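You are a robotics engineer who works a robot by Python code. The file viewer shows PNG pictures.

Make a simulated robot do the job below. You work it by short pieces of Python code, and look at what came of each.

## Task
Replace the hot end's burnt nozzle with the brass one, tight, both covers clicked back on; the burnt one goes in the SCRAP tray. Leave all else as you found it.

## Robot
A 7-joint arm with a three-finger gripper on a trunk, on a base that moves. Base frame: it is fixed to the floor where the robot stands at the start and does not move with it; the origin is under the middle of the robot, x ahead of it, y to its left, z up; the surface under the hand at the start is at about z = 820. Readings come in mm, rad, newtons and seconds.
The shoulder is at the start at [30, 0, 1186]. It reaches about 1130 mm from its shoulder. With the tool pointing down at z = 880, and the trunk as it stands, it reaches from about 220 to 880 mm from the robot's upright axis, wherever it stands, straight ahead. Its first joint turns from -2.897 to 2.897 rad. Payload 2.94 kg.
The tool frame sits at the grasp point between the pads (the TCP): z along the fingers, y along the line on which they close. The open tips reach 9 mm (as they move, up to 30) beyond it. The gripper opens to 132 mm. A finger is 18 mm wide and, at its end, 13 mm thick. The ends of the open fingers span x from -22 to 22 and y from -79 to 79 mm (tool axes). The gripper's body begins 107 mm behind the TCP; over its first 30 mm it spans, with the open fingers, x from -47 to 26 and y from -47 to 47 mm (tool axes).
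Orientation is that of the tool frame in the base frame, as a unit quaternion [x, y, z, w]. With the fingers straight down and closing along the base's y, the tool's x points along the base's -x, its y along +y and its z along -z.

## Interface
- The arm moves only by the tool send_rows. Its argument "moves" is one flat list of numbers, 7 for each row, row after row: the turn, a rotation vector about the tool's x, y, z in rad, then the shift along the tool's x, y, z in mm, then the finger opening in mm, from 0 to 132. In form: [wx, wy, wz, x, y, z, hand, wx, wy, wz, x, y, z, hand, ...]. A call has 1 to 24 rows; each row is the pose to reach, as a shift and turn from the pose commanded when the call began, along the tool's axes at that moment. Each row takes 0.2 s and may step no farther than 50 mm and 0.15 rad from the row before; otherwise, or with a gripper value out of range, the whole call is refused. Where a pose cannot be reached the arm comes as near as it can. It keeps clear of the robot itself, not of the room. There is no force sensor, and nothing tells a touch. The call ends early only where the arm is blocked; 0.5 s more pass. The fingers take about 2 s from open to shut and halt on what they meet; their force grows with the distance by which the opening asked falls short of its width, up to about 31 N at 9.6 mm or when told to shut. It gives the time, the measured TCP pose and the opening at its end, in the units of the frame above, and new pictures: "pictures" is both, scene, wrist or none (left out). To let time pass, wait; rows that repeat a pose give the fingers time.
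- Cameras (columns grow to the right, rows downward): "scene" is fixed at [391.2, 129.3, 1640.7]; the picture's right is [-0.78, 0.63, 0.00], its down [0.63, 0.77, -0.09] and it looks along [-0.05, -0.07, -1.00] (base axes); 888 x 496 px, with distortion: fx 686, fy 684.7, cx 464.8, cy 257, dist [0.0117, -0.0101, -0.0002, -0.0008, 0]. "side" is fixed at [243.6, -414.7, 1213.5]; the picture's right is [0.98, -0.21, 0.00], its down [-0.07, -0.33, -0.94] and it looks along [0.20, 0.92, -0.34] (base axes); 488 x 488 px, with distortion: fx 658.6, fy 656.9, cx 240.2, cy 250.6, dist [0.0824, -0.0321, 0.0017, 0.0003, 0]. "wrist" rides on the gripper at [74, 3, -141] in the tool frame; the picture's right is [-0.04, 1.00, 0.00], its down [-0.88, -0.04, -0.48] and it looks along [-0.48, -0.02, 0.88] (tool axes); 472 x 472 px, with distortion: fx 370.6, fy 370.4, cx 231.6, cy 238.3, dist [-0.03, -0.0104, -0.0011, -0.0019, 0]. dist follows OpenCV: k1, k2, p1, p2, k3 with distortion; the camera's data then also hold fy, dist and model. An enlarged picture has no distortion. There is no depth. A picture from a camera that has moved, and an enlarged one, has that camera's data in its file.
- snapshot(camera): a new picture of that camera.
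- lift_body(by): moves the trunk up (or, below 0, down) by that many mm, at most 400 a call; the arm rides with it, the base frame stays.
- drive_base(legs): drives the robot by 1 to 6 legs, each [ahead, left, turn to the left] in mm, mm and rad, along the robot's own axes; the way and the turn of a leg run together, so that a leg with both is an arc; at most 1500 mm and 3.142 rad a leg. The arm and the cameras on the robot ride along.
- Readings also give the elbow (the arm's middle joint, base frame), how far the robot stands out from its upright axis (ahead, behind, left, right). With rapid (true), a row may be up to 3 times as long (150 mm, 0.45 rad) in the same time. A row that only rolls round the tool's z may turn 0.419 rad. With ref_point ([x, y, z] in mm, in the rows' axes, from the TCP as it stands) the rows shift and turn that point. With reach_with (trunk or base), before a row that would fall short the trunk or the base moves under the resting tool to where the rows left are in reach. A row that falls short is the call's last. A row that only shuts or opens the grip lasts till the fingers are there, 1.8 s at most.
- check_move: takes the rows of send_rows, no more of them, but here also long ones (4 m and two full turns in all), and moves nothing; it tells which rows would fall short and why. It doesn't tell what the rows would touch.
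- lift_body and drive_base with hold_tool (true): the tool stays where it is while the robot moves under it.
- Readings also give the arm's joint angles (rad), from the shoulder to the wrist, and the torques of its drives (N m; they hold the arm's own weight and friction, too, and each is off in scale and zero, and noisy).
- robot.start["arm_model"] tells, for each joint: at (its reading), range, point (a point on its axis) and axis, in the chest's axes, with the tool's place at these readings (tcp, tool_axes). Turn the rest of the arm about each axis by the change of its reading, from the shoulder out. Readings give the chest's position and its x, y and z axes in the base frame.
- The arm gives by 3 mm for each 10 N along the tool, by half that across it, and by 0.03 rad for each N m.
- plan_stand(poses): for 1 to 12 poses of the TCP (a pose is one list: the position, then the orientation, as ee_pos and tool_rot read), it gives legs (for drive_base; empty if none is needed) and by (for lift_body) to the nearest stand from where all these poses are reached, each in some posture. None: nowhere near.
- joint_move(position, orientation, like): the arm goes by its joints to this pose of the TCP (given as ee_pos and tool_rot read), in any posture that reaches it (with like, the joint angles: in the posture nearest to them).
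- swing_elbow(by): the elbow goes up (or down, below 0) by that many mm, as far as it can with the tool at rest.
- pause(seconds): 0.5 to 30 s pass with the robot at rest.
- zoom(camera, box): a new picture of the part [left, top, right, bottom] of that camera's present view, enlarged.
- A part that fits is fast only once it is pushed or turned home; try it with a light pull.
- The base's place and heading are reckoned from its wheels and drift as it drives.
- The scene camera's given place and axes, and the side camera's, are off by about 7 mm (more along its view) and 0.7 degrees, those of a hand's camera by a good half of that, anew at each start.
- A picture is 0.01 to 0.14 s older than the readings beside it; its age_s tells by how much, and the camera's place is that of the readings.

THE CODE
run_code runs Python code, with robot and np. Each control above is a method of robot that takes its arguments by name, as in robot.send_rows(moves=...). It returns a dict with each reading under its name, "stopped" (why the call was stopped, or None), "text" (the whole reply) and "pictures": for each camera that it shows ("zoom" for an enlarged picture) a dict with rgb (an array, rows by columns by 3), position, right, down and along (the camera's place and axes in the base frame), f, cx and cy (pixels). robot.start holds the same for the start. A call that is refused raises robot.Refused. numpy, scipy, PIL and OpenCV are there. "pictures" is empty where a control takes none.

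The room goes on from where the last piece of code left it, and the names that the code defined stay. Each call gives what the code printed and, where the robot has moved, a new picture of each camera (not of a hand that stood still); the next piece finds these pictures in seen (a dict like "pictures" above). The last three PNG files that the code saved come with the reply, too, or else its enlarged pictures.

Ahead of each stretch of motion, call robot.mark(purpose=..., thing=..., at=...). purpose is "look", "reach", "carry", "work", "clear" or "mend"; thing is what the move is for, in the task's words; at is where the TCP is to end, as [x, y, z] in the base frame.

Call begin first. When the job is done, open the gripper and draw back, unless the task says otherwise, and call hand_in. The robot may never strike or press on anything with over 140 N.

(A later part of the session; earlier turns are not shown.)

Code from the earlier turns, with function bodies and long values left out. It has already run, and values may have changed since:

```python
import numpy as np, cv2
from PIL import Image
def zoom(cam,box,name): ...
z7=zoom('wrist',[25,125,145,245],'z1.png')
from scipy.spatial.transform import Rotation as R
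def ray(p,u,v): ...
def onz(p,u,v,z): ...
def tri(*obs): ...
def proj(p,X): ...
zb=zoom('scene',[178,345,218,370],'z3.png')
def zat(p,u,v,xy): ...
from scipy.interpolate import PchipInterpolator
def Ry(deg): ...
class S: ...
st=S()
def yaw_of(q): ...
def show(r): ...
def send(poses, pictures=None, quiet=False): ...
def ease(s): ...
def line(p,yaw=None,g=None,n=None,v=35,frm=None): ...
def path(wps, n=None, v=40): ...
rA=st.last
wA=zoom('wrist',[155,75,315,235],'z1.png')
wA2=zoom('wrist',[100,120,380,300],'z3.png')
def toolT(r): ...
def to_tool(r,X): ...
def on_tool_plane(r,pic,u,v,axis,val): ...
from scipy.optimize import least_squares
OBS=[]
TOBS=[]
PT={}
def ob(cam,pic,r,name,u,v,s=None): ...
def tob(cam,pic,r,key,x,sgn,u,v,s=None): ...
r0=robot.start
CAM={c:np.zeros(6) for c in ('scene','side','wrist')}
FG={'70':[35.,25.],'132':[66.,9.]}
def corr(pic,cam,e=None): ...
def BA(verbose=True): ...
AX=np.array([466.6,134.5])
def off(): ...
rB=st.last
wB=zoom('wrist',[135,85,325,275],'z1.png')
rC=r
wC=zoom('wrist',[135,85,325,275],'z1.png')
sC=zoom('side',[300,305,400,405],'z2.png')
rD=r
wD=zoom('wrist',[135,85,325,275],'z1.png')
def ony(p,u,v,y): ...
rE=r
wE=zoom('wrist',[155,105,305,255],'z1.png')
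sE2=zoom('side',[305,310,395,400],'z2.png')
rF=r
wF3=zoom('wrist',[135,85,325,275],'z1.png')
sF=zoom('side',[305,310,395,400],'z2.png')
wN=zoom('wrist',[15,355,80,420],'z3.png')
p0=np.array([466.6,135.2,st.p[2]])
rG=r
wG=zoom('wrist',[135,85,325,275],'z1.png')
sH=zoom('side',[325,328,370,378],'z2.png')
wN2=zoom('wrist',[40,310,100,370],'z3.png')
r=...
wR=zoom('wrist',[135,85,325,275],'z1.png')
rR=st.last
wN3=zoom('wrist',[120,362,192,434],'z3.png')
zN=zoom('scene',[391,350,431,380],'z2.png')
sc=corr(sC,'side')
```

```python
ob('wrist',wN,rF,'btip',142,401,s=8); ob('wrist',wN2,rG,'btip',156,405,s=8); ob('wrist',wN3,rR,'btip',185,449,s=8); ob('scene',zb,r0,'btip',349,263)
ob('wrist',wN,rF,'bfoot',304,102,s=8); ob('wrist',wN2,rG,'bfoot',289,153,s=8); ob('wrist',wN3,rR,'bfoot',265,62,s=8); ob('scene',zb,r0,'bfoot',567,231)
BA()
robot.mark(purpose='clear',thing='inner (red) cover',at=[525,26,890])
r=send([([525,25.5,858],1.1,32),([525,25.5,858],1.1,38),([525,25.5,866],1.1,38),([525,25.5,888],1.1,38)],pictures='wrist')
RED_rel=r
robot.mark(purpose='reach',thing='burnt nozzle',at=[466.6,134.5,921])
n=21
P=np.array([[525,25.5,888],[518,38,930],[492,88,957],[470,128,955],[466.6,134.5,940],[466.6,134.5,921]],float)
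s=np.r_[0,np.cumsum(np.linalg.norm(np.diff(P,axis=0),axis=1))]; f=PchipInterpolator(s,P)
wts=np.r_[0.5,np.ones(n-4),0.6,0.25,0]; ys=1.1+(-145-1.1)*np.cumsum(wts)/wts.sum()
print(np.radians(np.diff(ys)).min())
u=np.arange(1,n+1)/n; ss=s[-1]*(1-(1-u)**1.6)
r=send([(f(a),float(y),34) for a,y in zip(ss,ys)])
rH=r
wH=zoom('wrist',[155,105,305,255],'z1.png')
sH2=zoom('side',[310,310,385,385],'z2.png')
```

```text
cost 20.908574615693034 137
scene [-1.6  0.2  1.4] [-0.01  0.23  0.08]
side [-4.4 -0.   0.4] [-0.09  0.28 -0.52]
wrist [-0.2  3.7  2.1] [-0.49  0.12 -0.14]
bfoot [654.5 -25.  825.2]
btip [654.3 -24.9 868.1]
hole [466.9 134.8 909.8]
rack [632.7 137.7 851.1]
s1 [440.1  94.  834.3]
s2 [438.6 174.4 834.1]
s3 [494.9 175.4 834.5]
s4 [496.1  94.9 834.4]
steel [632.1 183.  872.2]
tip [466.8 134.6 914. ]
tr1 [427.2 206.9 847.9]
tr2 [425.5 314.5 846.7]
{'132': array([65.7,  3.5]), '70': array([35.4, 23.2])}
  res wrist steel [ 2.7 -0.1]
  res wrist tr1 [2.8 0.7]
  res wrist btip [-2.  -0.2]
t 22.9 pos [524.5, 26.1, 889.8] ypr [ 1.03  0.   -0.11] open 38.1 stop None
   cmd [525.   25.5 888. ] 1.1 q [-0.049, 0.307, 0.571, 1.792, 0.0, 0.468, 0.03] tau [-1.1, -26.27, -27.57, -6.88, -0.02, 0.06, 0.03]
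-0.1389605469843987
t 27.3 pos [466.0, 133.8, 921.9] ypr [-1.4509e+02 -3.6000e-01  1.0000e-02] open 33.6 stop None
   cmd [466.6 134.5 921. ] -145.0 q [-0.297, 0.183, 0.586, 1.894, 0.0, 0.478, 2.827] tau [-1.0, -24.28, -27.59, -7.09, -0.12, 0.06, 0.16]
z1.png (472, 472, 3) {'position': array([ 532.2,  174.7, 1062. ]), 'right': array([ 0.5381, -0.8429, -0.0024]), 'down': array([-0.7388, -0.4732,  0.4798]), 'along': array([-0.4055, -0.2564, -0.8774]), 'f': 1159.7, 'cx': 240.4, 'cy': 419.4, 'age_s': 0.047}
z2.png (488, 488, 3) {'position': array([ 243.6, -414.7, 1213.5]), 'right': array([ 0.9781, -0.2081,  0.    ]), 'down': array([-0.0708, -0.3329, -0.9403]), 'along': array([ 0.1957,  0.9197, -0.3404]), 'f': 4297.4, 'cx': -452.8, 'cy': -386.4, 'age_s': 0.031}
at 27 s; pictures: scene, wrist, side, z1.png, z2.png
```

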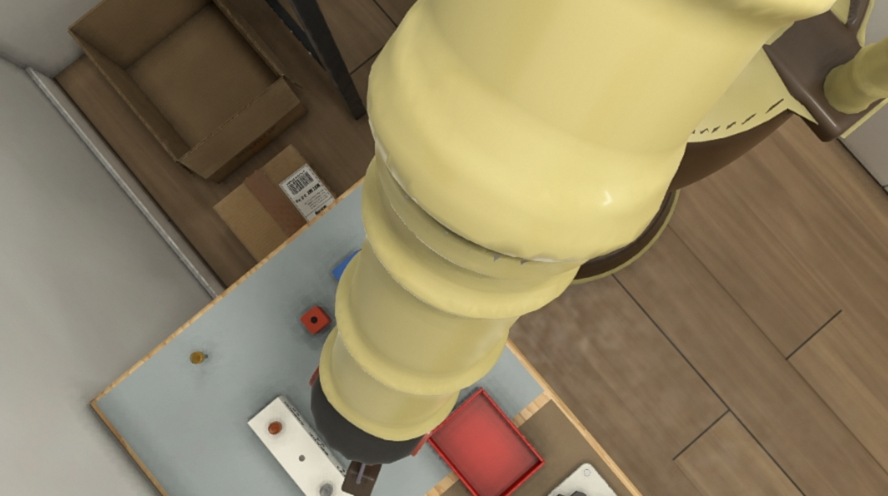

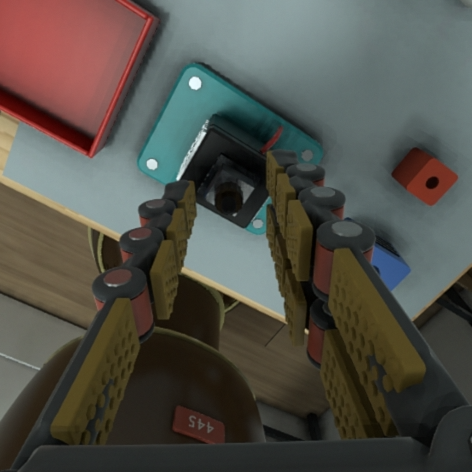

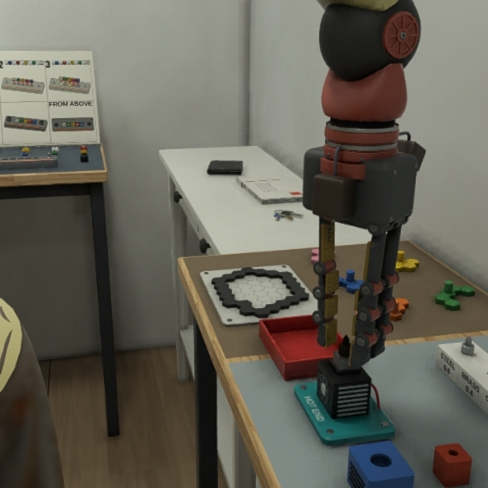

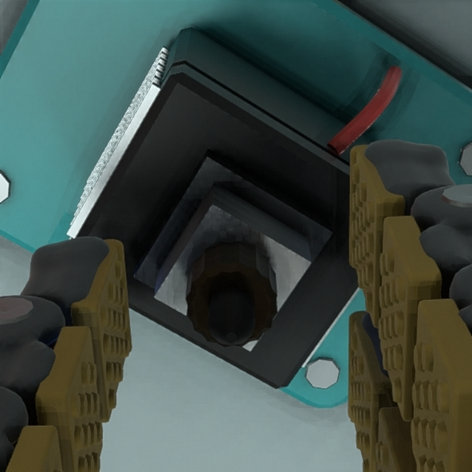

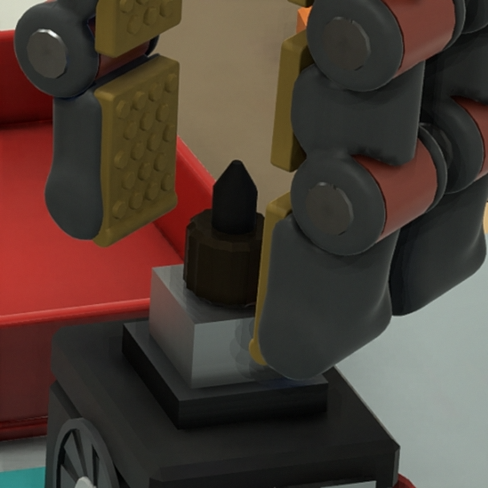

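```python
wH2=zoom('wrist',[125,55,335,265],'z1.png')
wH3=zoom('wrist',[203,170,253,220],'z2.png')
im=wH3['rgb'].astype(float); Image.fromarray((255*(im/255)**0.5).clip(0,255).astype(np.uint8)).save('z2.png')
wT=zoom('wrist',[0,0,170,170],'z3.png')
# nominal camera in tool
Ts=[];Rs=[]
for rr,pp in ((r0,z7),(rA,wA),(rB,wB),(rC,wC),(rD,wD),(rE,wE),(rF,wF3),(rG,wG),(rR,wR),(rH,wH)):
    p,Q=toolT(rr);Ts.append(Q.inv().apply(pp['position']-p));Rs.append((Q.inv()*R.from_matrix(np.array([pp['right'],pp['down'],pp['along']]).T)).as_quat())
print(np.array(Ts).round(1),np.mean(Ts,0)); Rc=R.from_quat(Rs).mean(); print(Rc.as_matrix().T.round(4),np.degrees((Rc.inv()*R.from_quat(Rs)).as_rotvec()).round(2))
```

```text
z1.png (472, 472, 3) {'position': array([ 532.2,  174.7, 1062. ]), 'right': array([ 0.5381, -0.8429, -0.0024]), 'down': array([-0.7388, -0.4732,  0.4798]), 'along': array([-0.4055, -0.2564, -0.8774]), 'f': 824.2, 'cx': 238.8, 'cy': 412.1, 'age_s': 0.047}
z2.png (472, 472, 3) {'position': array([ 532.2,  174.7, 1062. ]), 'right': array([ 0.5381, -0.8429, -0.0024]), 'down': array([-0.7388, -0.4732,  0.4798]), 'along': array([-0.4055, -0.2564, -0.8774]), 'f': 3493.0, 'cx': 269.4, 'cy': 644.6, 'age_s': 0.047}
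z3.png (472, 472, 3) {'position': array([ 532.2,  174.7, 1062. ]), 'right': array([ 0.5381, -0.8429, -0.0024]), 'down': array([-0.7388, -0.4732,  0.4798]), 'along': array([-0.4055, -0.2564, -0.8774]), 'f': 989.5, 'cx': 635.8, 'cy': 654.6, 'age_s': 0.047}
[[  71.7    4.1 -140.3]
 [  73.2    3.5 -141.9]
 [  72.6    3.3 -140.7]
 [  73.6    4.9 -140.8]
 [  70.6    3.4 -141.2]
 [  72.6    5.3 -142. ]
 [  72.8    2.5 -140.2]
 [  72.5    3.1 -140.2]
 [  72.5    5.  -139.9]
 [  76.8    4.4 -140.6]] [  72.89762467    3.95787991 -140.75564207]
[[-4.290e-02  9.991e-01  5.000e-04]
 [-8.789e-01 -3.750e-02 -4.756e-01]
 [-4.751e-01 -2.080e-02  8.797e-01]] [[-0.04  0.14  0.15]
 [ 0.18 -0.06  0.13]
 [-0.05 -0.05  0.03]
 [-0.07  0.   -0.08]
 [-0.14  0.01  0.02]
 [-0.    0.03 -0.03]
 [ 0.08 -0.06  0.01]
 [ 0.    0.08  0.08]
 [-0.05 -0.02 -0.16]
 [ 0.09 -0.07 -0.15]]
at 27 s; pictures: z1.png, z2.png, z3.png
```

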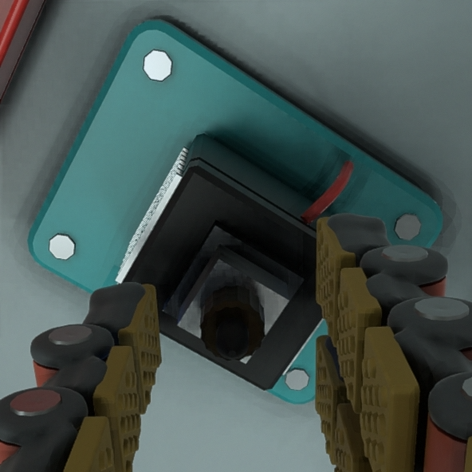

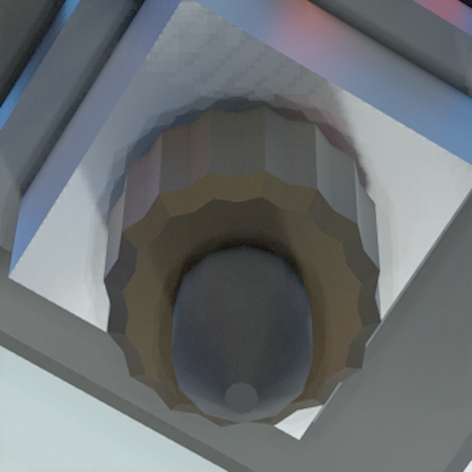

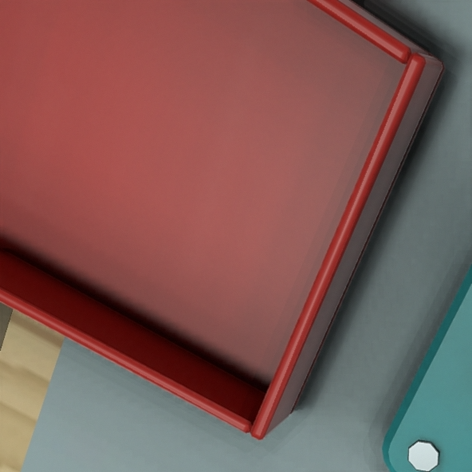

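```python
TC0=np.array([73.6,3.4,-140.9]); RC0=Rc
for n,q in dict(s3=(157.5,65.5),s2=(62,245.5),s1=(296.5,380),s4=(408,227)).items(): ob('wrist',wH2,rH,n,*q,s=1)
ob('wrist',wH3,rH,'tip',241,398,s=2.5); ob('side',sH,rG,'tip',233,67,s=3); ob('scene',zN,rR,'tip',441,262,s=4)
for n,q in dict(s1=(63.5,87),s2=(405,73.5)).items(): ob('wrist',wF3,rF,n,*q,s=1)
for n,q in dict(s1=(94.5,47),s2=(378,36.5)).items(): ob('wrist',wG,rG,n,*q,s=1)
for n,q in dict(s1=(61,87),s2=(405,73)).items(): ob('wrist',wC,rC,n,*q,s=1)
for n,q in dict(s1=(93,49.5),s2=(373.5,38)).items(): ob('wrist',wD,rD,n,*q,s=1)
# heater block top corners: k1(-x,-y) k2(-x,+y) k3(+x,+y) k4(+x,-y)
for n,q in dict(k1=(480,58),k2=(644,255),k3=(447,423),k4=(283,226)).items(): ob('scene',zN,rR,n,*q,s=4)
for n,q in dict(k1=(170,311),k2=(106,226),k4=(336,291)).items(): ob('side',sH,rG,n,*q,s=3)
for n,q in dict(k1=(301,440),k2=(8,277)).items(): ob('wrist',wH3,rH,n,*q,s=3)
for n,q in dict(k1=(201,164),k2=(278,161)).items(): ob('wrist',wG,rG,n,*q,s=1.5)
# finger pad corners at opening 34
tob('wrist',wH,rH,'34',22,1,350,146,s=3); tob('wrist',wH,rH,'34',-4,1,349,313,s=3)
tob('wrist',wH,rH,'34',9,-1,123,241,s=3); tob('wrist',wH,rH,'34',-9,-1,131,372,s=3)
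tob('side',sH2,rH,'34',9,-1,177,203,s=5); tob('side',sH2,rH,'34',-9,-1,104,247,s=5)
FG['34']=[17.,26.]
DEL={}
def true_tool(r,d=None):
    p,Q=toolT(r); d=DEL.get(r['time'],np.zeros(6)) if d is None else d
    return p+d[:3],R.from_rotvec(d[3:])*Q
def wcam(pic,r,e=None,d=None):
    p,Q=true_tool(r,d); q=dict(pic)
    q['position']=p+Q.apply(TC0); q['right'],q['down'],q['along']=(Q*RC0).as_matrix().T
    return corr(q,'wrist',e)
def cam(c,pic,r,C=None,D=None):
    e=None if C is None else C[c]
    if c=='wrist': return wcam(pic,r,e,None if D is None else D[r['time']])
    return corr(pic,c,e)
def BA(verbose=True):
    names=sorted({o[3] for o in OBS}); keys=sorted({o[3] for o in TOBS})
    stops={}
    for o in OBS+TOBS:
        if o[0]=='wrist': stops[o[2]['time']]=(o[2],o[1])
    tk=sorted(stops)
    for n in names:
        if n not in PT: PT[n]=tri(*[(cam(o[0],o[1],o[2]),o[4],o[5]) for o in OBS if o[3]==n])[0]
    cams=list(CAM)
    x0=np.r_[np.concatenate([CAM[c] for c in cams]),np.concatenate([PT[n] for n in names]),np.concatenate([FG[k] for k in keys]),np.concatenate([DEL.get(t,np.zeros(6)) for t in tk])]
    def unpack(x):
        C={c:x[6*i:6*i+6] for i,c in enumerate(cams)};k=18
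        P={n:x[k+3*i:k+3*i+3] for i,n in enumerate(names)};k+=3*len(names)
        F={n:x[k+2*i:k+2*i+2] for i,n in enumerate(keys)};k+=2*len(keys)
        D={t:x[k+6*i:k+6*i+6] for i,t in enumerate(tk)}
        return C,P,F,D
    def res(x):
        C,P,F,D=unpack(x);out=[];cache={}
        def gc(c,p,r):
            if id(p) not in cache: cache[id(p)]=cam(c,p,r,C,D)
            return cache[id(p)]
        for c,p,r,n,u,v,s in OBS: out+=list((proj(gc(c,p,r),P[n])-[u,v])/s)
        for c,p,r,k,xx,sg,u,v,s in TOBS:
            pp,Q=true_tool(r,D.get(r['time']));X=pp+Q.apply([xx,sg*F[k][0],F[k][1]])
            out+=list((proj(gc(c,p,r),X)-[u,v])/s)
        for c in cams:
            f=0.55 if c=='wrist' else 1
            out+=list(C[c][:3]/(np.array([4,4,7])*f))+list(C[c][3:]/(np.radians(0.45)*f))
        for t in tk:
            r,pic=stops[t];d=D[t];pp,Q=true_tool(r,d)
            out+=list(d[:3]/0.6)+list(d[3:]/0.0015)
            out+=list((pp+Q.apply(TC0)-pic['position'])/np.array([1.2,1.2,0.7]))
            out+=list(((Q*RC0)*R.from_matrix(np.array([pic['right'],pic['down'],pic['along']]).T).inv()).as_rotvec()/0.0015)
        out.append((F['132'][0]-66)/1.5)
        return np.array(out)
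    xs=np.r_[np.tile([1,1,1,.002,.002,.002],3),np.ones(3*len(names)+2*len(keys)),np.tile([1,1,1,.002,.002,.002],len(tk))]
    s=least_squares(res,x0,x_scale=xs,loss='soft_l1',max_nfev=12)
    C,P,F,D=unpack(s.x);CAM.update(C);PT.update(P);FG.update(F);DEL.update(D)
    if verbose:
        print('cost',s.cost,len(s.fun))
        for c in cams: print(c,C[c][:3].round(1),np.degrees(C[c][3:]).round(2))
        for n in names: print(n,P[n].round(1))
        print({k:v.round(1) for k,v in F.items()})
        for t in tk: print(t,D[t][:3].round(1),np.degrees(D[t][3:]).round(2))
        rr=res(s.x)
        for i,o in enumerate(OBS+TOBS):
            if np.abs(rr[2*i:2*i+2]).max()>2: print('  res',o[0],o[3],rr[2*i:2*i+2].round(1))
import time; t=time.time(); BA(); print(time.time()-t)
p,Q=true_tool(rH); print(p,Q.inv().apply(PT['tip']-p))
```

```text
cost 78.32173804030307 309
scene [-1.6  0.1  1.2] [0.01 0.26 0.06]
side [-4.6 -0.1  0.4] [-0.09  0.27 -0.49]
wrist [-0.4  3.7  2.6] [-0.51  0.19 -0.17]
bfoot [654.4 -25.  825.2]
btip [654.1 -25.1 868.2]
hole [466.4 134.8 909.6]
k1 [457.8 125.5 892. ]
k2 [457.4 143.6 892. ]
k3 [ 398.1  129.5 1587.7]
k4 [475.9 126.1 891.9]
rack [632.4 137.8 851. ]
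s1 [439.5  94.3 834.4]
s2 [438.1 174.3 834.2]
s3 [494.3 175.3 834.6]
s4 [495.8  95.2 834.5]
steel [631.8 182.8 872.1]
tip [466.5 134.7 913.8]
tr1 [427.1 206.9 847.9]
tr2 [425.4 314.5 846.7]
{'132': array([65.8,  3.6]), '34': array([17.2, 25.6]), '70': array([35.1, 23.2])}
0.0 [ 0.7  1.1 -0.2] [ 0.08 -0.05  0.04]
3.1 [-0.7  0.2  0.1] [ 0.    0.05 -0.02]
4.6 [ 0.2 -0.4  0. ] [-0.01 -0.01 -0.01]
5.8 [0.3 0.1 0.1] [-0.01 -0.01  0.01]
8.2 [ 0.5 -0.6  0.1] [-0.02 -0.02 -0.  ]
16.1 [ 0.2 -0.5 -0.2] [-0.01  0.01 -0.  ]
18.5 [ 0.7 -0.3  0. ] [ 0.01 -0.01 -0.  ]
21.2 [ 0.1  0.2 -0.1] [-0.01 -0.01  0.01]
27.3 [ 1.6  0.3 -0.3] [ 0.01 -0.02  0.01]
  res wrist tr1 [2.9 0.9]
  res wrist tip [-0.1  8.7]
  res scene k3 [6.3 0. ]
  res wrist k1 [-0.4  3.7]
  res wrist k2 [-0.2  3.9]
  res wrist 34 [ 0.5 -7.8]
12.035399198532104
[467.64634535 134.11942141 921.6330213 ] [-0.5913301  -1.11767706  7.80055318]
at 27 s; pictures: none, as the robot has not moved
```

```python
OBS[:]=[o for o in OBS if o[3] not in('k3',) and not(o[3]=='tr1' and o[1] is wA2) and not (o[3]=='steel' and o[1] is wA2)]
TOBS[:]=[o for o in TOBS if not(o[0]=='wrist' and o[3]=='34' and o[4]==-9)]
PT.pop('k3')
BA()
p,Q=true_tool(rH); print(p,Q.inv().apply(PT['tip']-p))
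```

```text
cost 31.657980268906563 301
scene [-2.8  1.   1.8] [ 0.09  0.37 -0.08]
side [-3.1 -0.2  3.9] [-0.09  0.19 -0.17]
wrist [-0.5  5.   2.9] [-0.09  0.25 -0.28]
bfoot [653.7 -24.3 824.3]
btip [653.6 -24.2 867.3]
hole [466.  135.1 909.7]
k1 [457.3 125.8 892. ]
k2 [457.  143.9 892. ]
k4 [475.3 126.3 891.9]
rack [631.3 138.5 849.9]
s1 [438.9  94.6 835.2]
s2 [437.3 174.4 834.6]
s3 [493.2 175.7 835. ]
s4 [494.9  95.6 834.6]
steel [630.7 183.9 871.1]
tip [466.2 135.  913.6]
tr1 [426.3 207.4 848.4]
tr2 [424.1 314.2 847.3]
{'132': array([66.1,  4.1]), '34': array([17. , 24.9]), '70': array([35.1, 23.3])}
0.0 [ 1.5  0.7 -0.3] [ 0.15 -0.05 -0.02]
3.1 [-0.6  0.4  0. ] [ 0.    0.16 -0.08]
4.6 [-0.2 -0.2 -0.2] [-0.02 -0.02 -0.03]
5.8 [-0.   0.3  0.1] [-0.02 -0.03  0.02]
8.2 [ 0.8 -0.7  0.2] [-0.01 -0.06 -0.01]
16.1 [-0.  -0.4 -0.3] [-0.02  0.05 -0.01]
18.5 [ 0.7 -0.1 -0.1] [ 0.05 -0.01 -0.  ]
21.2 [ 0.2  0.5 -0.5] [-0.05 -0.02  0.07]
27.3 [ 0.6  0.3 -0.1] [ 0.08 -0.    0.06]
[466.62808939 134.11554333 921.79959605] [ 0.18612687 -0.98972848  8.17575691]
at 27 s; pictures: none, as the robot has not moved
```

```python
AX=np.array([466.2,135.0])
robot.mark(purpose='work',thing='burnt nozzle: grip and unscrew',at=[466,135.3,919])
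r=send([([465.8,135.9,918.3],-145,24),([465.8,135.9,918.3],-145,0)])
rI=r
def gam(p,name,g=0.6):
    im=p['rgb'].astype(float); Image.fromarray((255*(im/255)**g).clip(0,255).astype(np.uint8)).save(name)
def zoom(cam,box,name,g=None):
    p=robot.zoom(camera=cam,box=box)['pictures']['zoom']
    if g: gam(p,name,g)
    else: Image.fromarray(p['rgb']).save(name)
    return p
wI=zoom('wrist',[191,150,271,230],'z1.png',0.6)
wI2=zoom('wrist',[125,55,335,265],'z3.png')
sI=zoom('side',[315,320,380,385],'z2.png',0.7)
```

```text
t 28.6 pos [466.7, 135.3, 919.1] ypr [-1.4509e+02 -3.6000e-01  1.0000e-02] open 12.5 stop None
   cmd [465.8 135.9 918.3] -145 q [-0.3, 0.187, 0.59, 1.894, 0.0, 0.473, 2.829] tau [-0.16, -24.18, -27.04, -6.88, -0.13, -0.08, 0.0]
at 29 s; pictures: scene, wrist, side, z1.png, z3.png, z2.png
```

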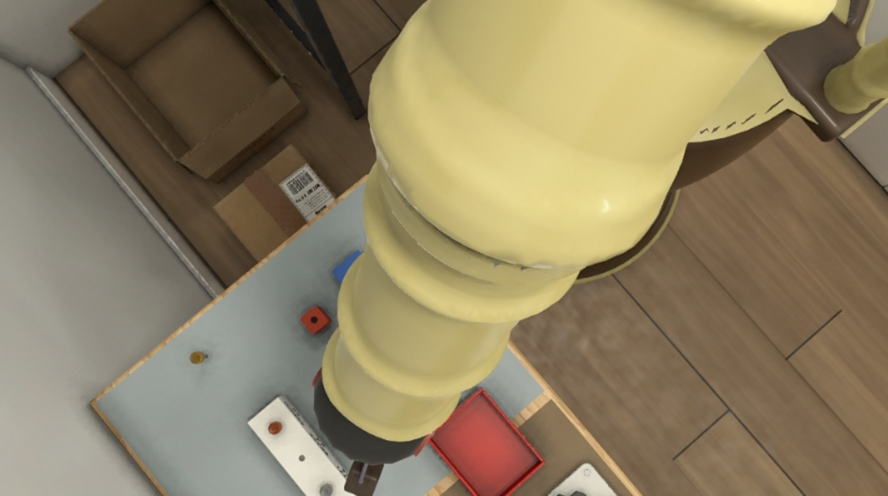

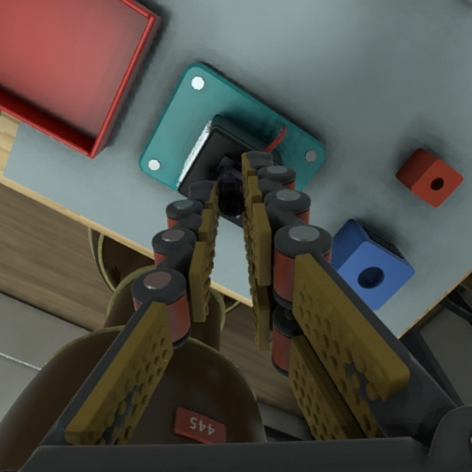

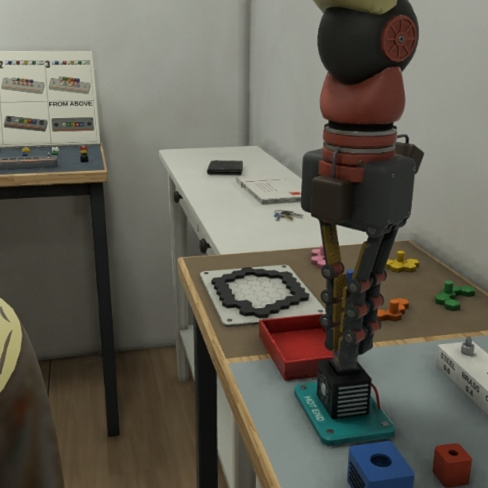

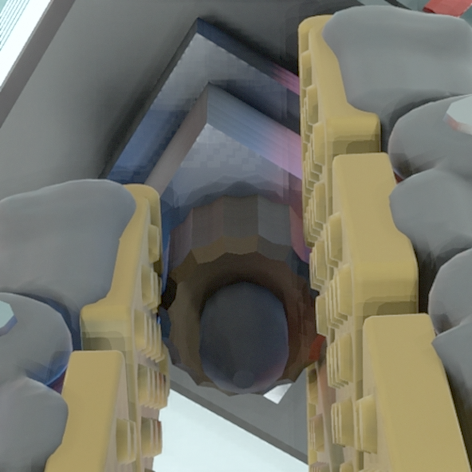

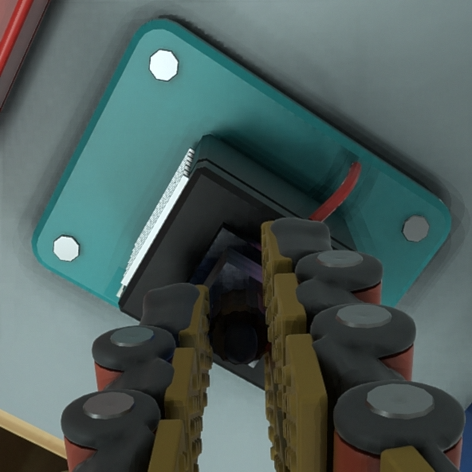

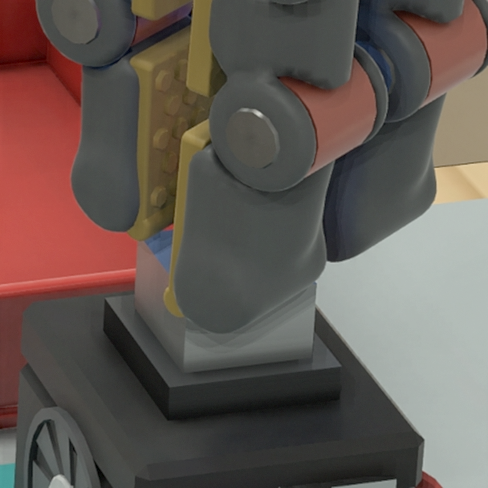

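```python
def wtool(pic,r,u,v,z):
    # point in the tool frame seen at (u,v), at tool depth z
    c=wcam(pic,r); o,d=ray(c,u,v); p,Q=true_tool(r); o=Q.inv().apply(o-p); d=Q.inv().apply(d)
    return (o+d*(z-o[2])/d[2]).round(2)
def locate(pic,r,obs,sig=1.0):
    # true tool pose from known points in a wrist picture
    def res(d):
        c=wcam(pic,r,None,d); out=[]
        for n,q in obs.items(): out+=list((proj(c,PT[n])-q)/sig)
        return np.r_[out,d[:3]/0.8,d[3:]/0.0012]
    s=least_squares(res,np.zeros(6),x_scale=[1,1,1,.002,.002,.002]); DEL[r['time']]=s.x
    p,Q=true_tool(r); print('true',p.round(2),'res',s.fun[:2*len(obs)].round(1)); return p,Q
p,Q=locate(wI2,rI,dict(s3=(163.5,65),s2=(66,248),s4=(415.5,228)))
print(Q.inv().apply(PT['tip']-p).round(2), wtool(wI,rI,244,378,p[2]-PT['tip'][2]))
def turn(y1,c,z0,z1,g,e=(0,0.6),step=0.33):
    y0=st.yaw; n=int(np.ceil(abs(np.radians(y1-y0))/step))+2
    w=np.r_[0.3,0.7,np.ones(n-4),0.7,0.3] if n>4 else np.ones(n); u=np.cumsum(w)/w.sum()
    out=[]
    for a in u:
        y=y0+(y1-y0)*a
        out.append((np.r_[c,z0+(z1-z0)*a]-Ry(y).apply([e[0],e[1],0]),float(y),g))
    return out
rows=turn(183,np.array([466.1,135.3]),918.3,920.0,0)
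print(len(rows))
def send_turn(rows,**k):
    try: return send(rows,**k)
    except robot.Refused as ex: print('refused',ex)
r=send_turn(rows)
```

```text
true [465.5  135.46 919.19] res [-0.6  0.2  0.4 -0.  -0.1  0.2]
[0.33 0.75 5.57] [0.44 0.7  5.57]
20
t 33.0 pos [467.0, 135.2, 919.5] ypr [-1.7679e+02 -1.2000e-01  1.1000e-01] open 12.0 stop None
   cmd [466.1 135.9 920. ] 183.0 q [-0.297, 0.168, 0.614, 1.88, 0.002, 0.475, -2.899] tau [1.09, -26.03, -29.99, -7.7, -0.63, -0.18, 0.13]
at 33 s; pictures: scene, wrist, side
```

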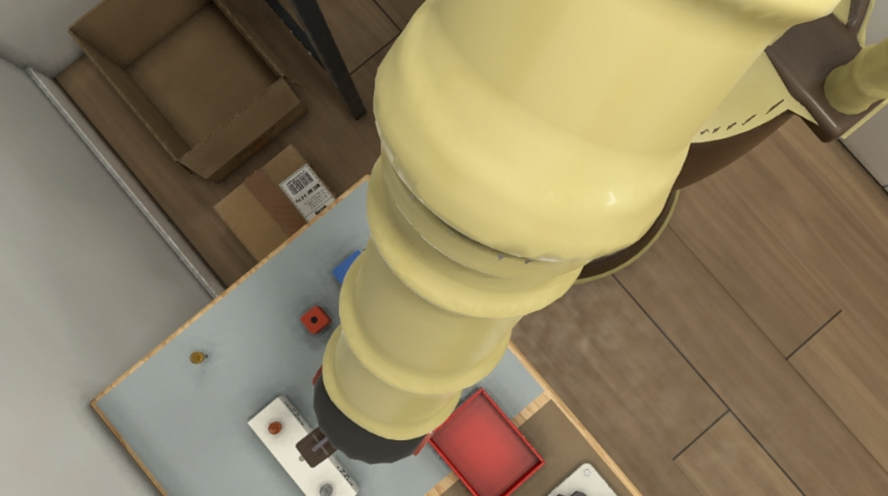

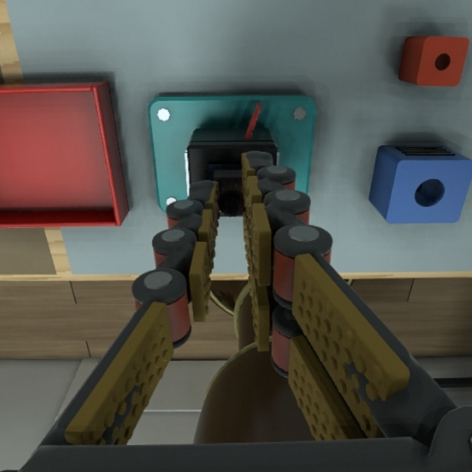

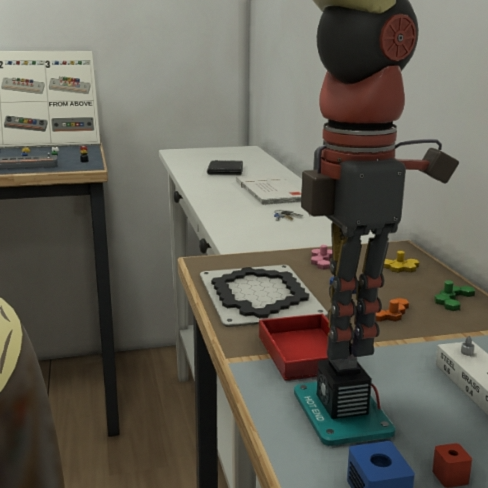

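```python
rJ=st.last
wJ=zoom('wrist',[191,150,271,230],'z1.png',0.5)
wJ2=zoom('wrist',[135,85,325,275],'z3.png')
sJ=zoom('side',[322,330,372,380],'z2.png',0.6)
```

```text
at 33 s; pictures: z1.png, z3.png, z2.png
```

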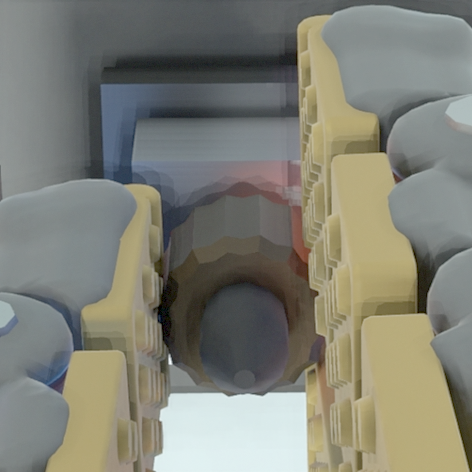

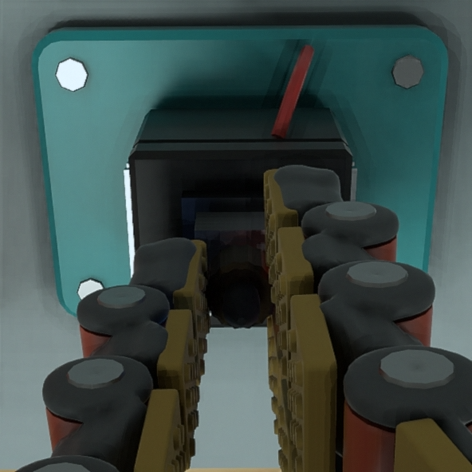

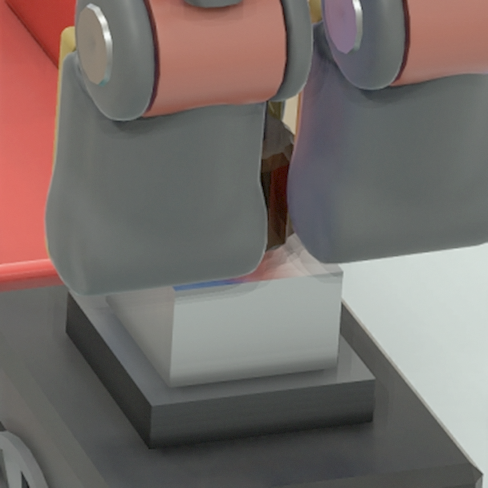

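```python
p,Q=locate(wJ2,rJ,dict(s3=(71.5,74),s4=(407.5,71.5)))
print(wtool(wJ,rJ,244,378,5.57))
c=wcam(wJ,rJ)
for n in ('k1','k2','k4','tip'): print(n,proj(c,PT[n]))
sc=corr(sJ,'side')
for n in ('k1','k2','k4','tip'): print(n,proj(sc,PT[n]))
for z in (892,892.5,893,894,902.5): print(z,proj(sc,np.r_[AX+[0.3,-7],z]),proj(corr(sH,'side'),np.r_[AX+[0.3,-7],z]))
sJ2=zoom('side',[340,340,360,366],'z2.png',0.6)
gam(sH,'z1.png',0.5)
```

```text
true [465.66 135.73 920.04] res [-0.4 -0.4  0.2  0.9]
[0.44 0.7  5.57]
k1 [349.72156649 362.1873275 ]
k2 [136.3574756  362.86814249]
k4 [352.6174847  159.26263921]
tip [244.40882156 372.59813643]
k1 [174.99523223 291.85124429]
k2 [110.03261186 206.42779512]
k4 [341.88149586 271.77012293]
tip [238.19598061  48.23796922]
892 [253.57238085 271.96256564] [248.37238085 291.16256564]
892.5 [253.86853682 267.56894794] [248.66853682 286.76894794]
893 [254.16484891 263.17301399] [248.96484891 282.37301399]
894 [254.75794197 254.37419001] [249.55794197 273.57419001]
902.5 [259.82460819 179.20773308] [254.62460819 198.40773308]
at 33 s; pictures: z2.png, z1.png
```

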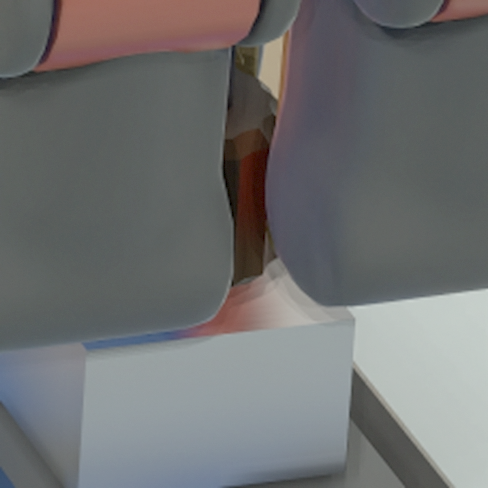

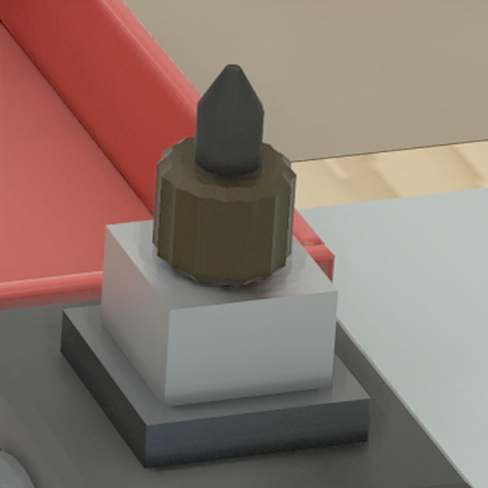

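```python
r=send([([466.1,135.9,921.5],183,0),([466.1,135.9,923],183,0)])
rK=r
wK=zoom('wrist',[191,150,271,230],'z1.png',0.5)
wK2=zoom('wrist',[135,85,325,275],'z3.png')
sK=zoom('side',[340,340,360,366],'z2.png',0.6)
```

```text
t 33.5 pos [467.1, 135.1, 919.5] ypr [-1.7668e+02 -1.1000e-01 -1.2000e-01] open 12.0 stop None
   cmd [466.1 135.9 923. ] 183 q [-0.295, 0.168, 0.614, 1.881, 0.009, 0.476, -2.915] tau [1.57, -29.51, -32.61, -8.0, -0.82, 0.36, 0.12]
at 34 s; pictures: scene, wrist, side, z1.png, z3.png, z2.png
```

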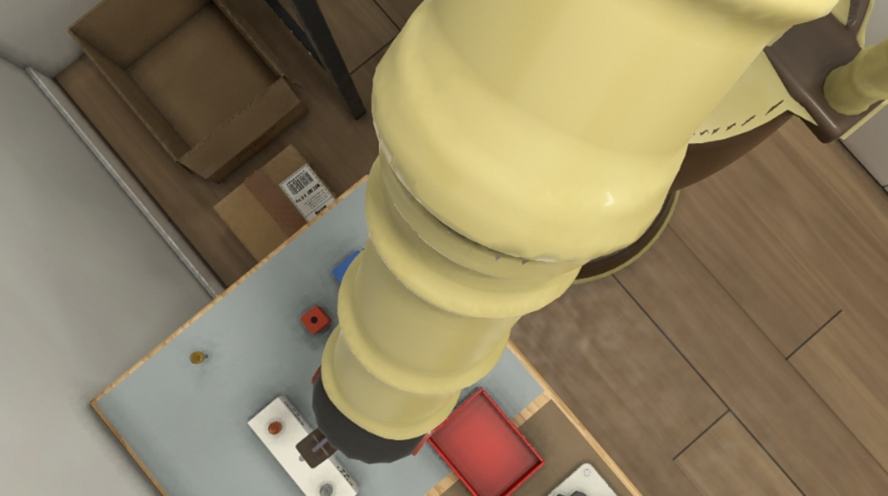

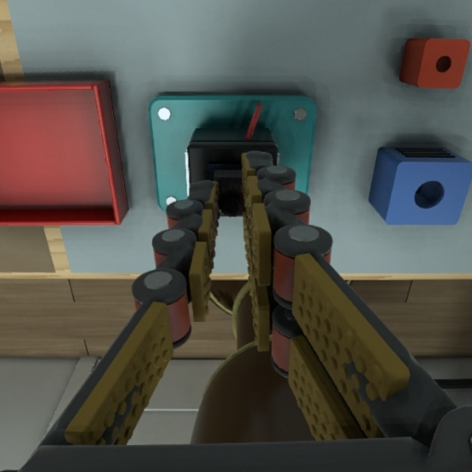

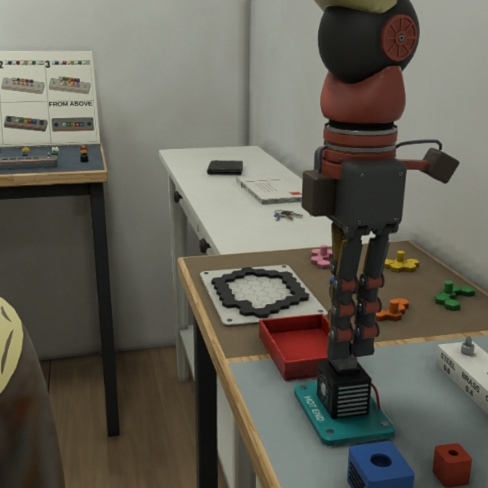

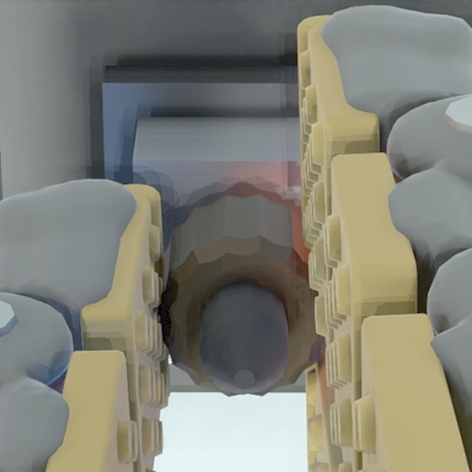

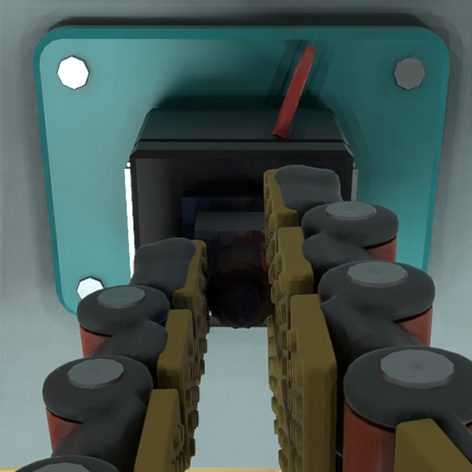

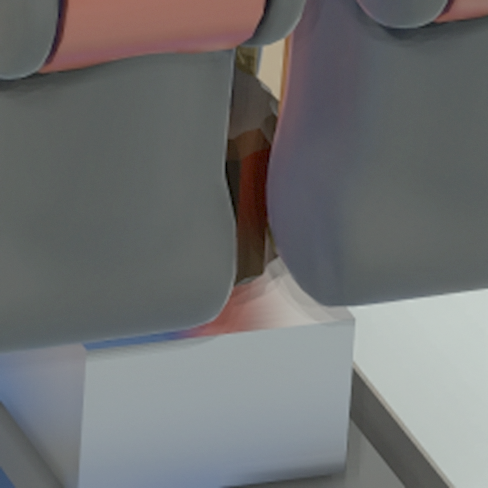

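```python
robot.mark(purpose='work',thing='burnt nozzle: unscrew, second stroke',at=[466,135.3,922])
r=send([([466.1,135.9,919.6],183,0),([466.1,135.9,919.4],183,27)],quiet=True)
r=send(turn(-145,np.array([466.1,135.3]),919.4,919.2,27,step=0.40))
r=send([([465.8,135.8,919.2],-145,0)])
wL=zoom('wrist',[191,150,271,230],'z1.png',0.5)
sL=zoom('side',[315,320,380,385],'z2.png',0.7)
```

```text
t 38.4 pos [465.7, 134.3, 920.8] ypr [-145.2    -0.18    0.18] open 27.2 stop None
   cmd [465.8 135.8 919.2] -145.0 q [-0.302, 0.157, 0.63, 1.869, -0.01, 0.482, 2.843] tau [-1.15, -24.01, -26.47, -6.57, -0.19, -0.26, 0.19]
t 39.6 pos [465.6, 134.9, 920.0] ypr [-1.4509e+02  1.1000e-01  3.0000e-02] open 12.3 stop None
   cmd [465.8 135.8 919.2] -145 q [-0.298, 0.155, 0.634, 1.873, 0.002, 0.473, 2.831] tau [0.27, -23.49, -27.79, -7.15, -0.35, -0.15, 0.04]
at 40 s; pictures: scene, wrist, side, z1.png, z2.png
```

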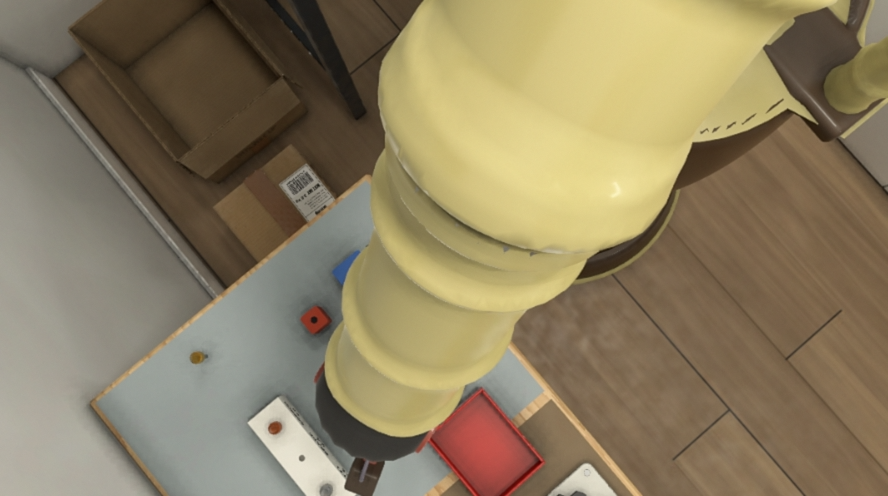

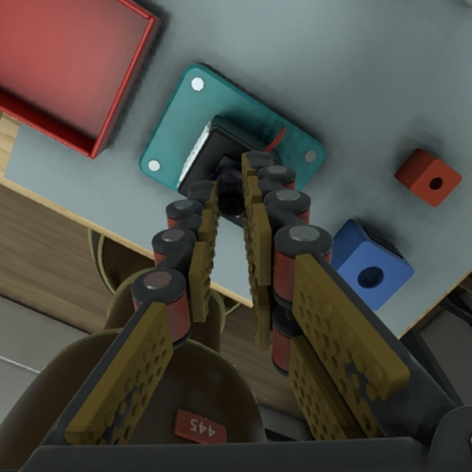

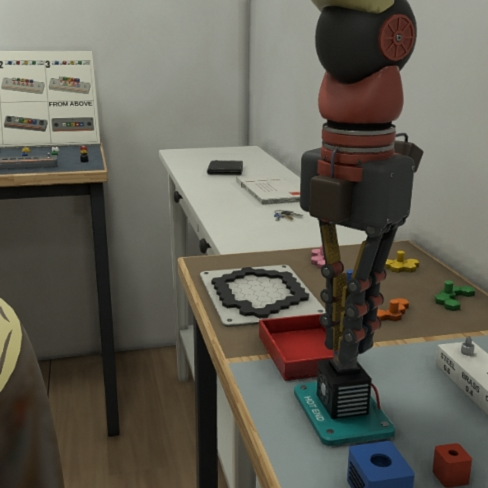

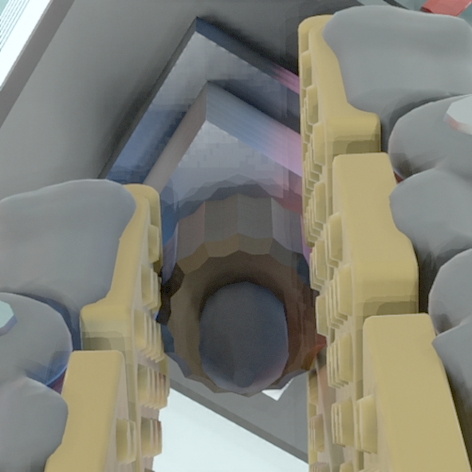

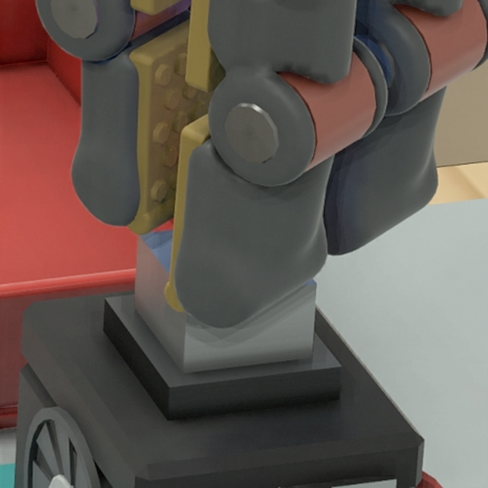

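```python
C0=np.array([466.1,135.2])
rows=turn(20,C0,921.5,922.6,0)
r=send(rows)
if r['ee_pos'][2]<922.3:
    r=send(turn(183,C0,922.6,923.2,0))
rM=r
wM=zoom('wrist',[191,150,271,230],'z1.png',0.5)
sM=zoom('side',[322,330,372,380],'z2.png',0.6)
```

```text
t 42.2 pos [466.8, 134.6, 920.9] ypr [2.028e+01 1.100e-01 2.000e-02] open 12.1 stop None
   cmd [466.3 134.6 922.6] 20.0 q [-0.295, 0.147, 0.644, 1.868, 0.007, 0.478, -0.065] tau [-0.37, -27.81, -31.33, -8.01, -0.37, 1.02, 0.2]
t 44.7 pos [466.5, 135.5, 920.0] ypr [-1.7679e+02 -1.1000e-01 -2.3000e-01] open 12.1 stop None
   cmd [466.1 135.8 923.2] 183.0 q [-0.297, 0.141, 0.651, 1.861, 0.005, 0.485, -2.906] tau [-0.03, -27.48, -31.62, -8.26, -0.41, 0.77, 0.27]
at 45 s; pictures: scene, wrist, side, z1.png, z2.png
```

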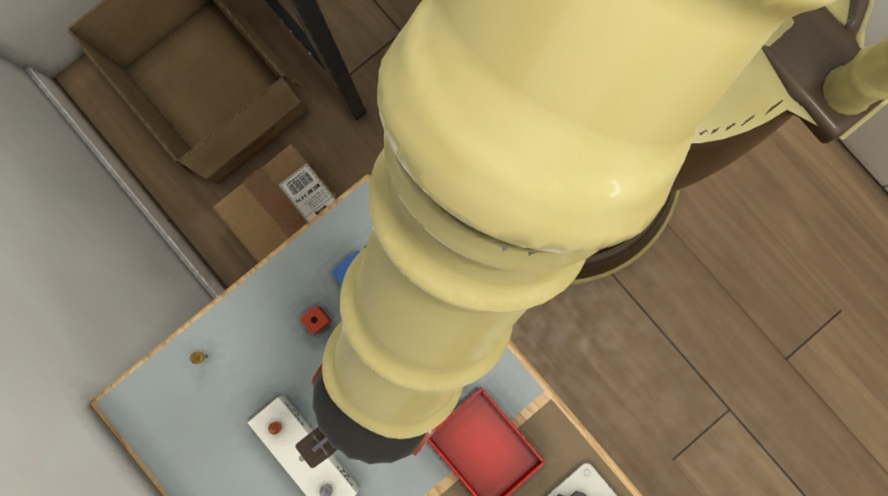

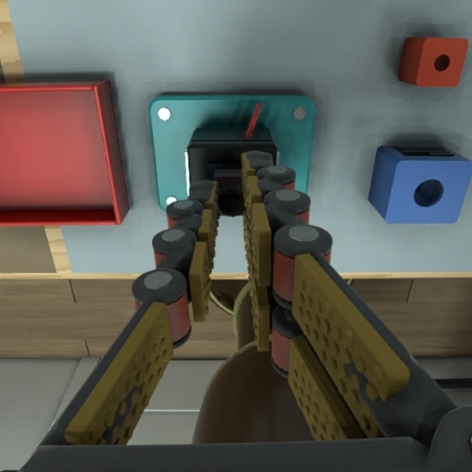

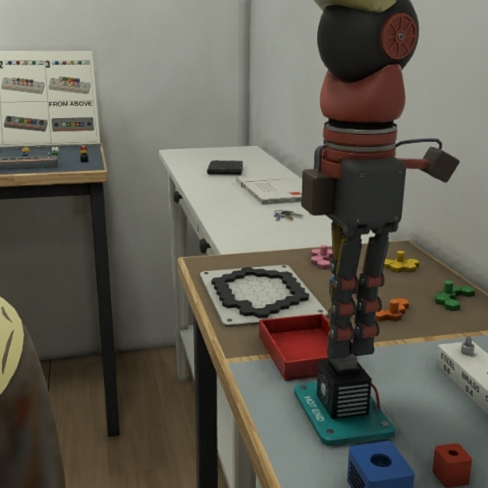

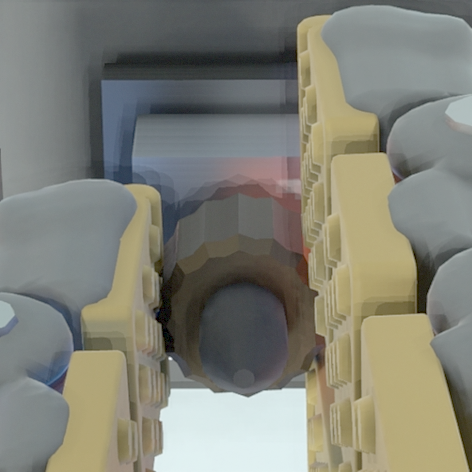

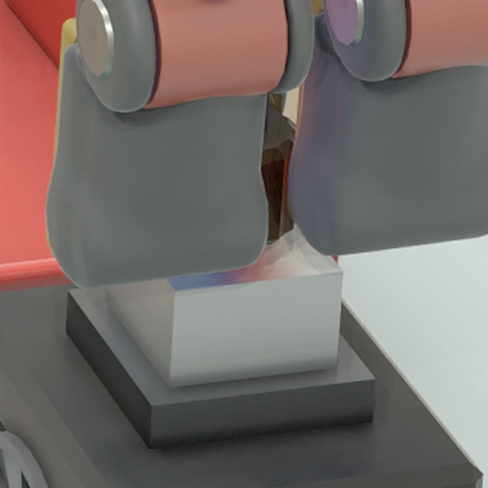

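```python
robot.mark(purpose='work',thing='burnt nozzle: unscrew, third stroke',at=[466,135.3,924])
r=send([([466.1,135.8,920.5],183,0),([466.1,135.8,920.3],183,27)],quiet=True)
r=send(turn(-145,np.array([466.1,135.3]),920.3,920.1,27,step=0.40)+[([465.8,135.8,920.1],-145,0)])
r=send(turn(20,C0,922.4,923.5,0))
if r['ee_pos'][2]<923.2:
    r=send(turn(183,C0,923.5,924.1,0))
rN=r
wM=zoom('wrist',[191,150,271,230],'z1.png',0.5)
sM=zoom('side',[322,330,372,380],'z2.png',0.6)
```

```text
t 50.4 pos [466.0, 134.8, 921.0] ypr [-1.452e+02 -3.000e-02  1.100e-01] open 12.3 stop None
   cmd [465.8 135.8 920.1] -145 q [-0.302, 0.14, 0.658, 1.854, -0.009, 0.49, 2.843] tau [-0.08, -22.52, -26.73, -6.75, -0.24, -0.25, 0.14]
t 53.0 pos [467.4, 133.9, 922.0] ypr [19.92 -0.34 -0.06] open 12.3 stop None
   cmd [466.3 134.6 923.5] 20.0 q [-0.297, 0.131, 0.661, 1.857, 0.003, 0.48, -0.054] tau [-1.33, -24.45, -29.31, -6.87, -0.29, 1.27, 0.13]
t 55.6 pos [466.2, 135.6, 924.0] ypr [-1.7702e+02 -1.1000e-01 -0.0000e+00] open 12.3 stop None
   cmd [466.1 135.8 924.1] 183.0 q [-0.298, 0.131, 0.663, 1.852, 0.002, 0.492, -2.896] tau [-0.33, -27.25, -31.17, -8.25, -0.16, 0.12, 0.07]
at 56 s; pictures: scene, wrist, side, z1.png, z2.png
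```

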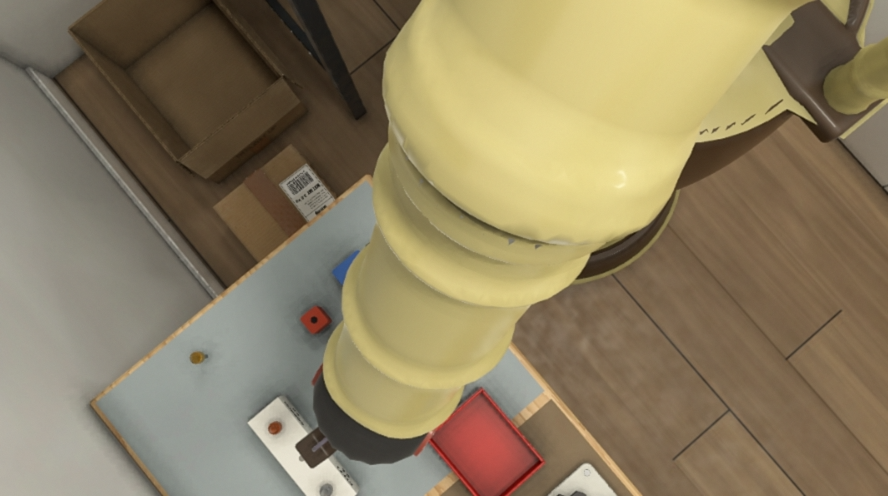

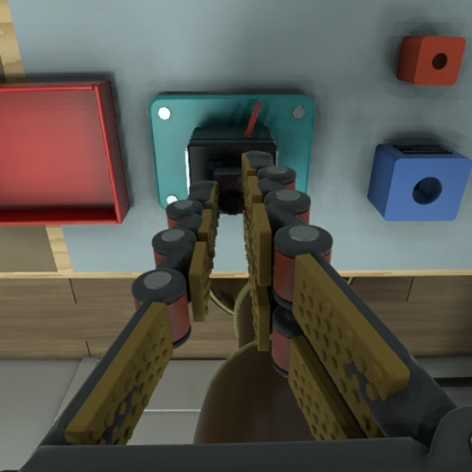

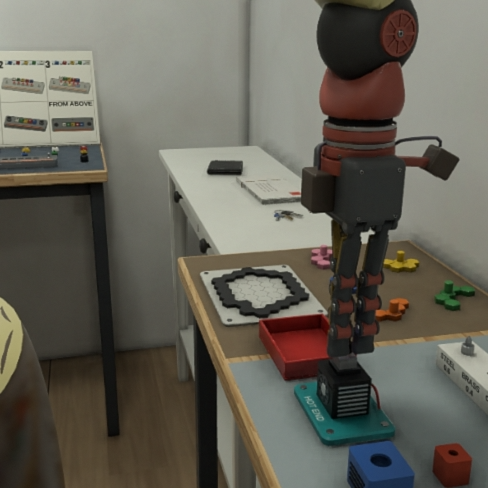

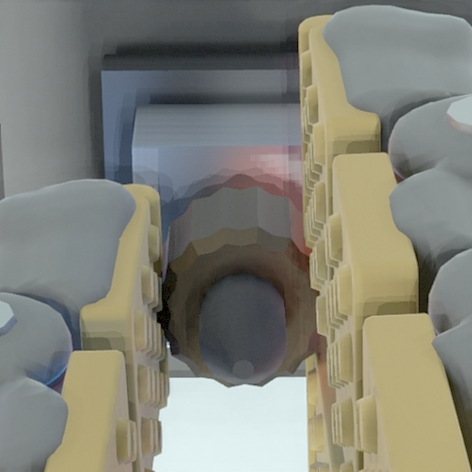

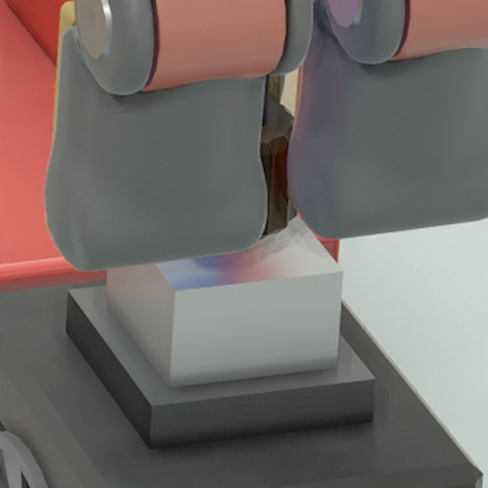

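```python
robot.mark(purpose='work',thing='burnt nozzle: unscrew, fourth stroke',at=[466,135.3,925])
r=send([([466.1,135.8,922.3],183,0),([466.1,135.8,922.0],183,27)],quiet=True)
r=send(turn(-145,np.array([466.1,135.3]),921.6,921.0,27,step=0.40))
sO=zoom('side',[325,328,370,378],'z1.png',0.6)
```

```text
t 60.6 pos [465.2, 135.8, 922.8] ypr [-145.2    -0.18    0.18] open 27.2 stop None
   cmd [465.8 135.8 921. ] -145.0 q [-0.302, 0.129, 0.672, 1.843, -0.01, 0.496, 2.843] tau [-1.05, -22.57, -27.07, -6.48, -0.23, -0.19, 0.13]
at 61 s; pictures: scene, wrist, side, z1.png
```

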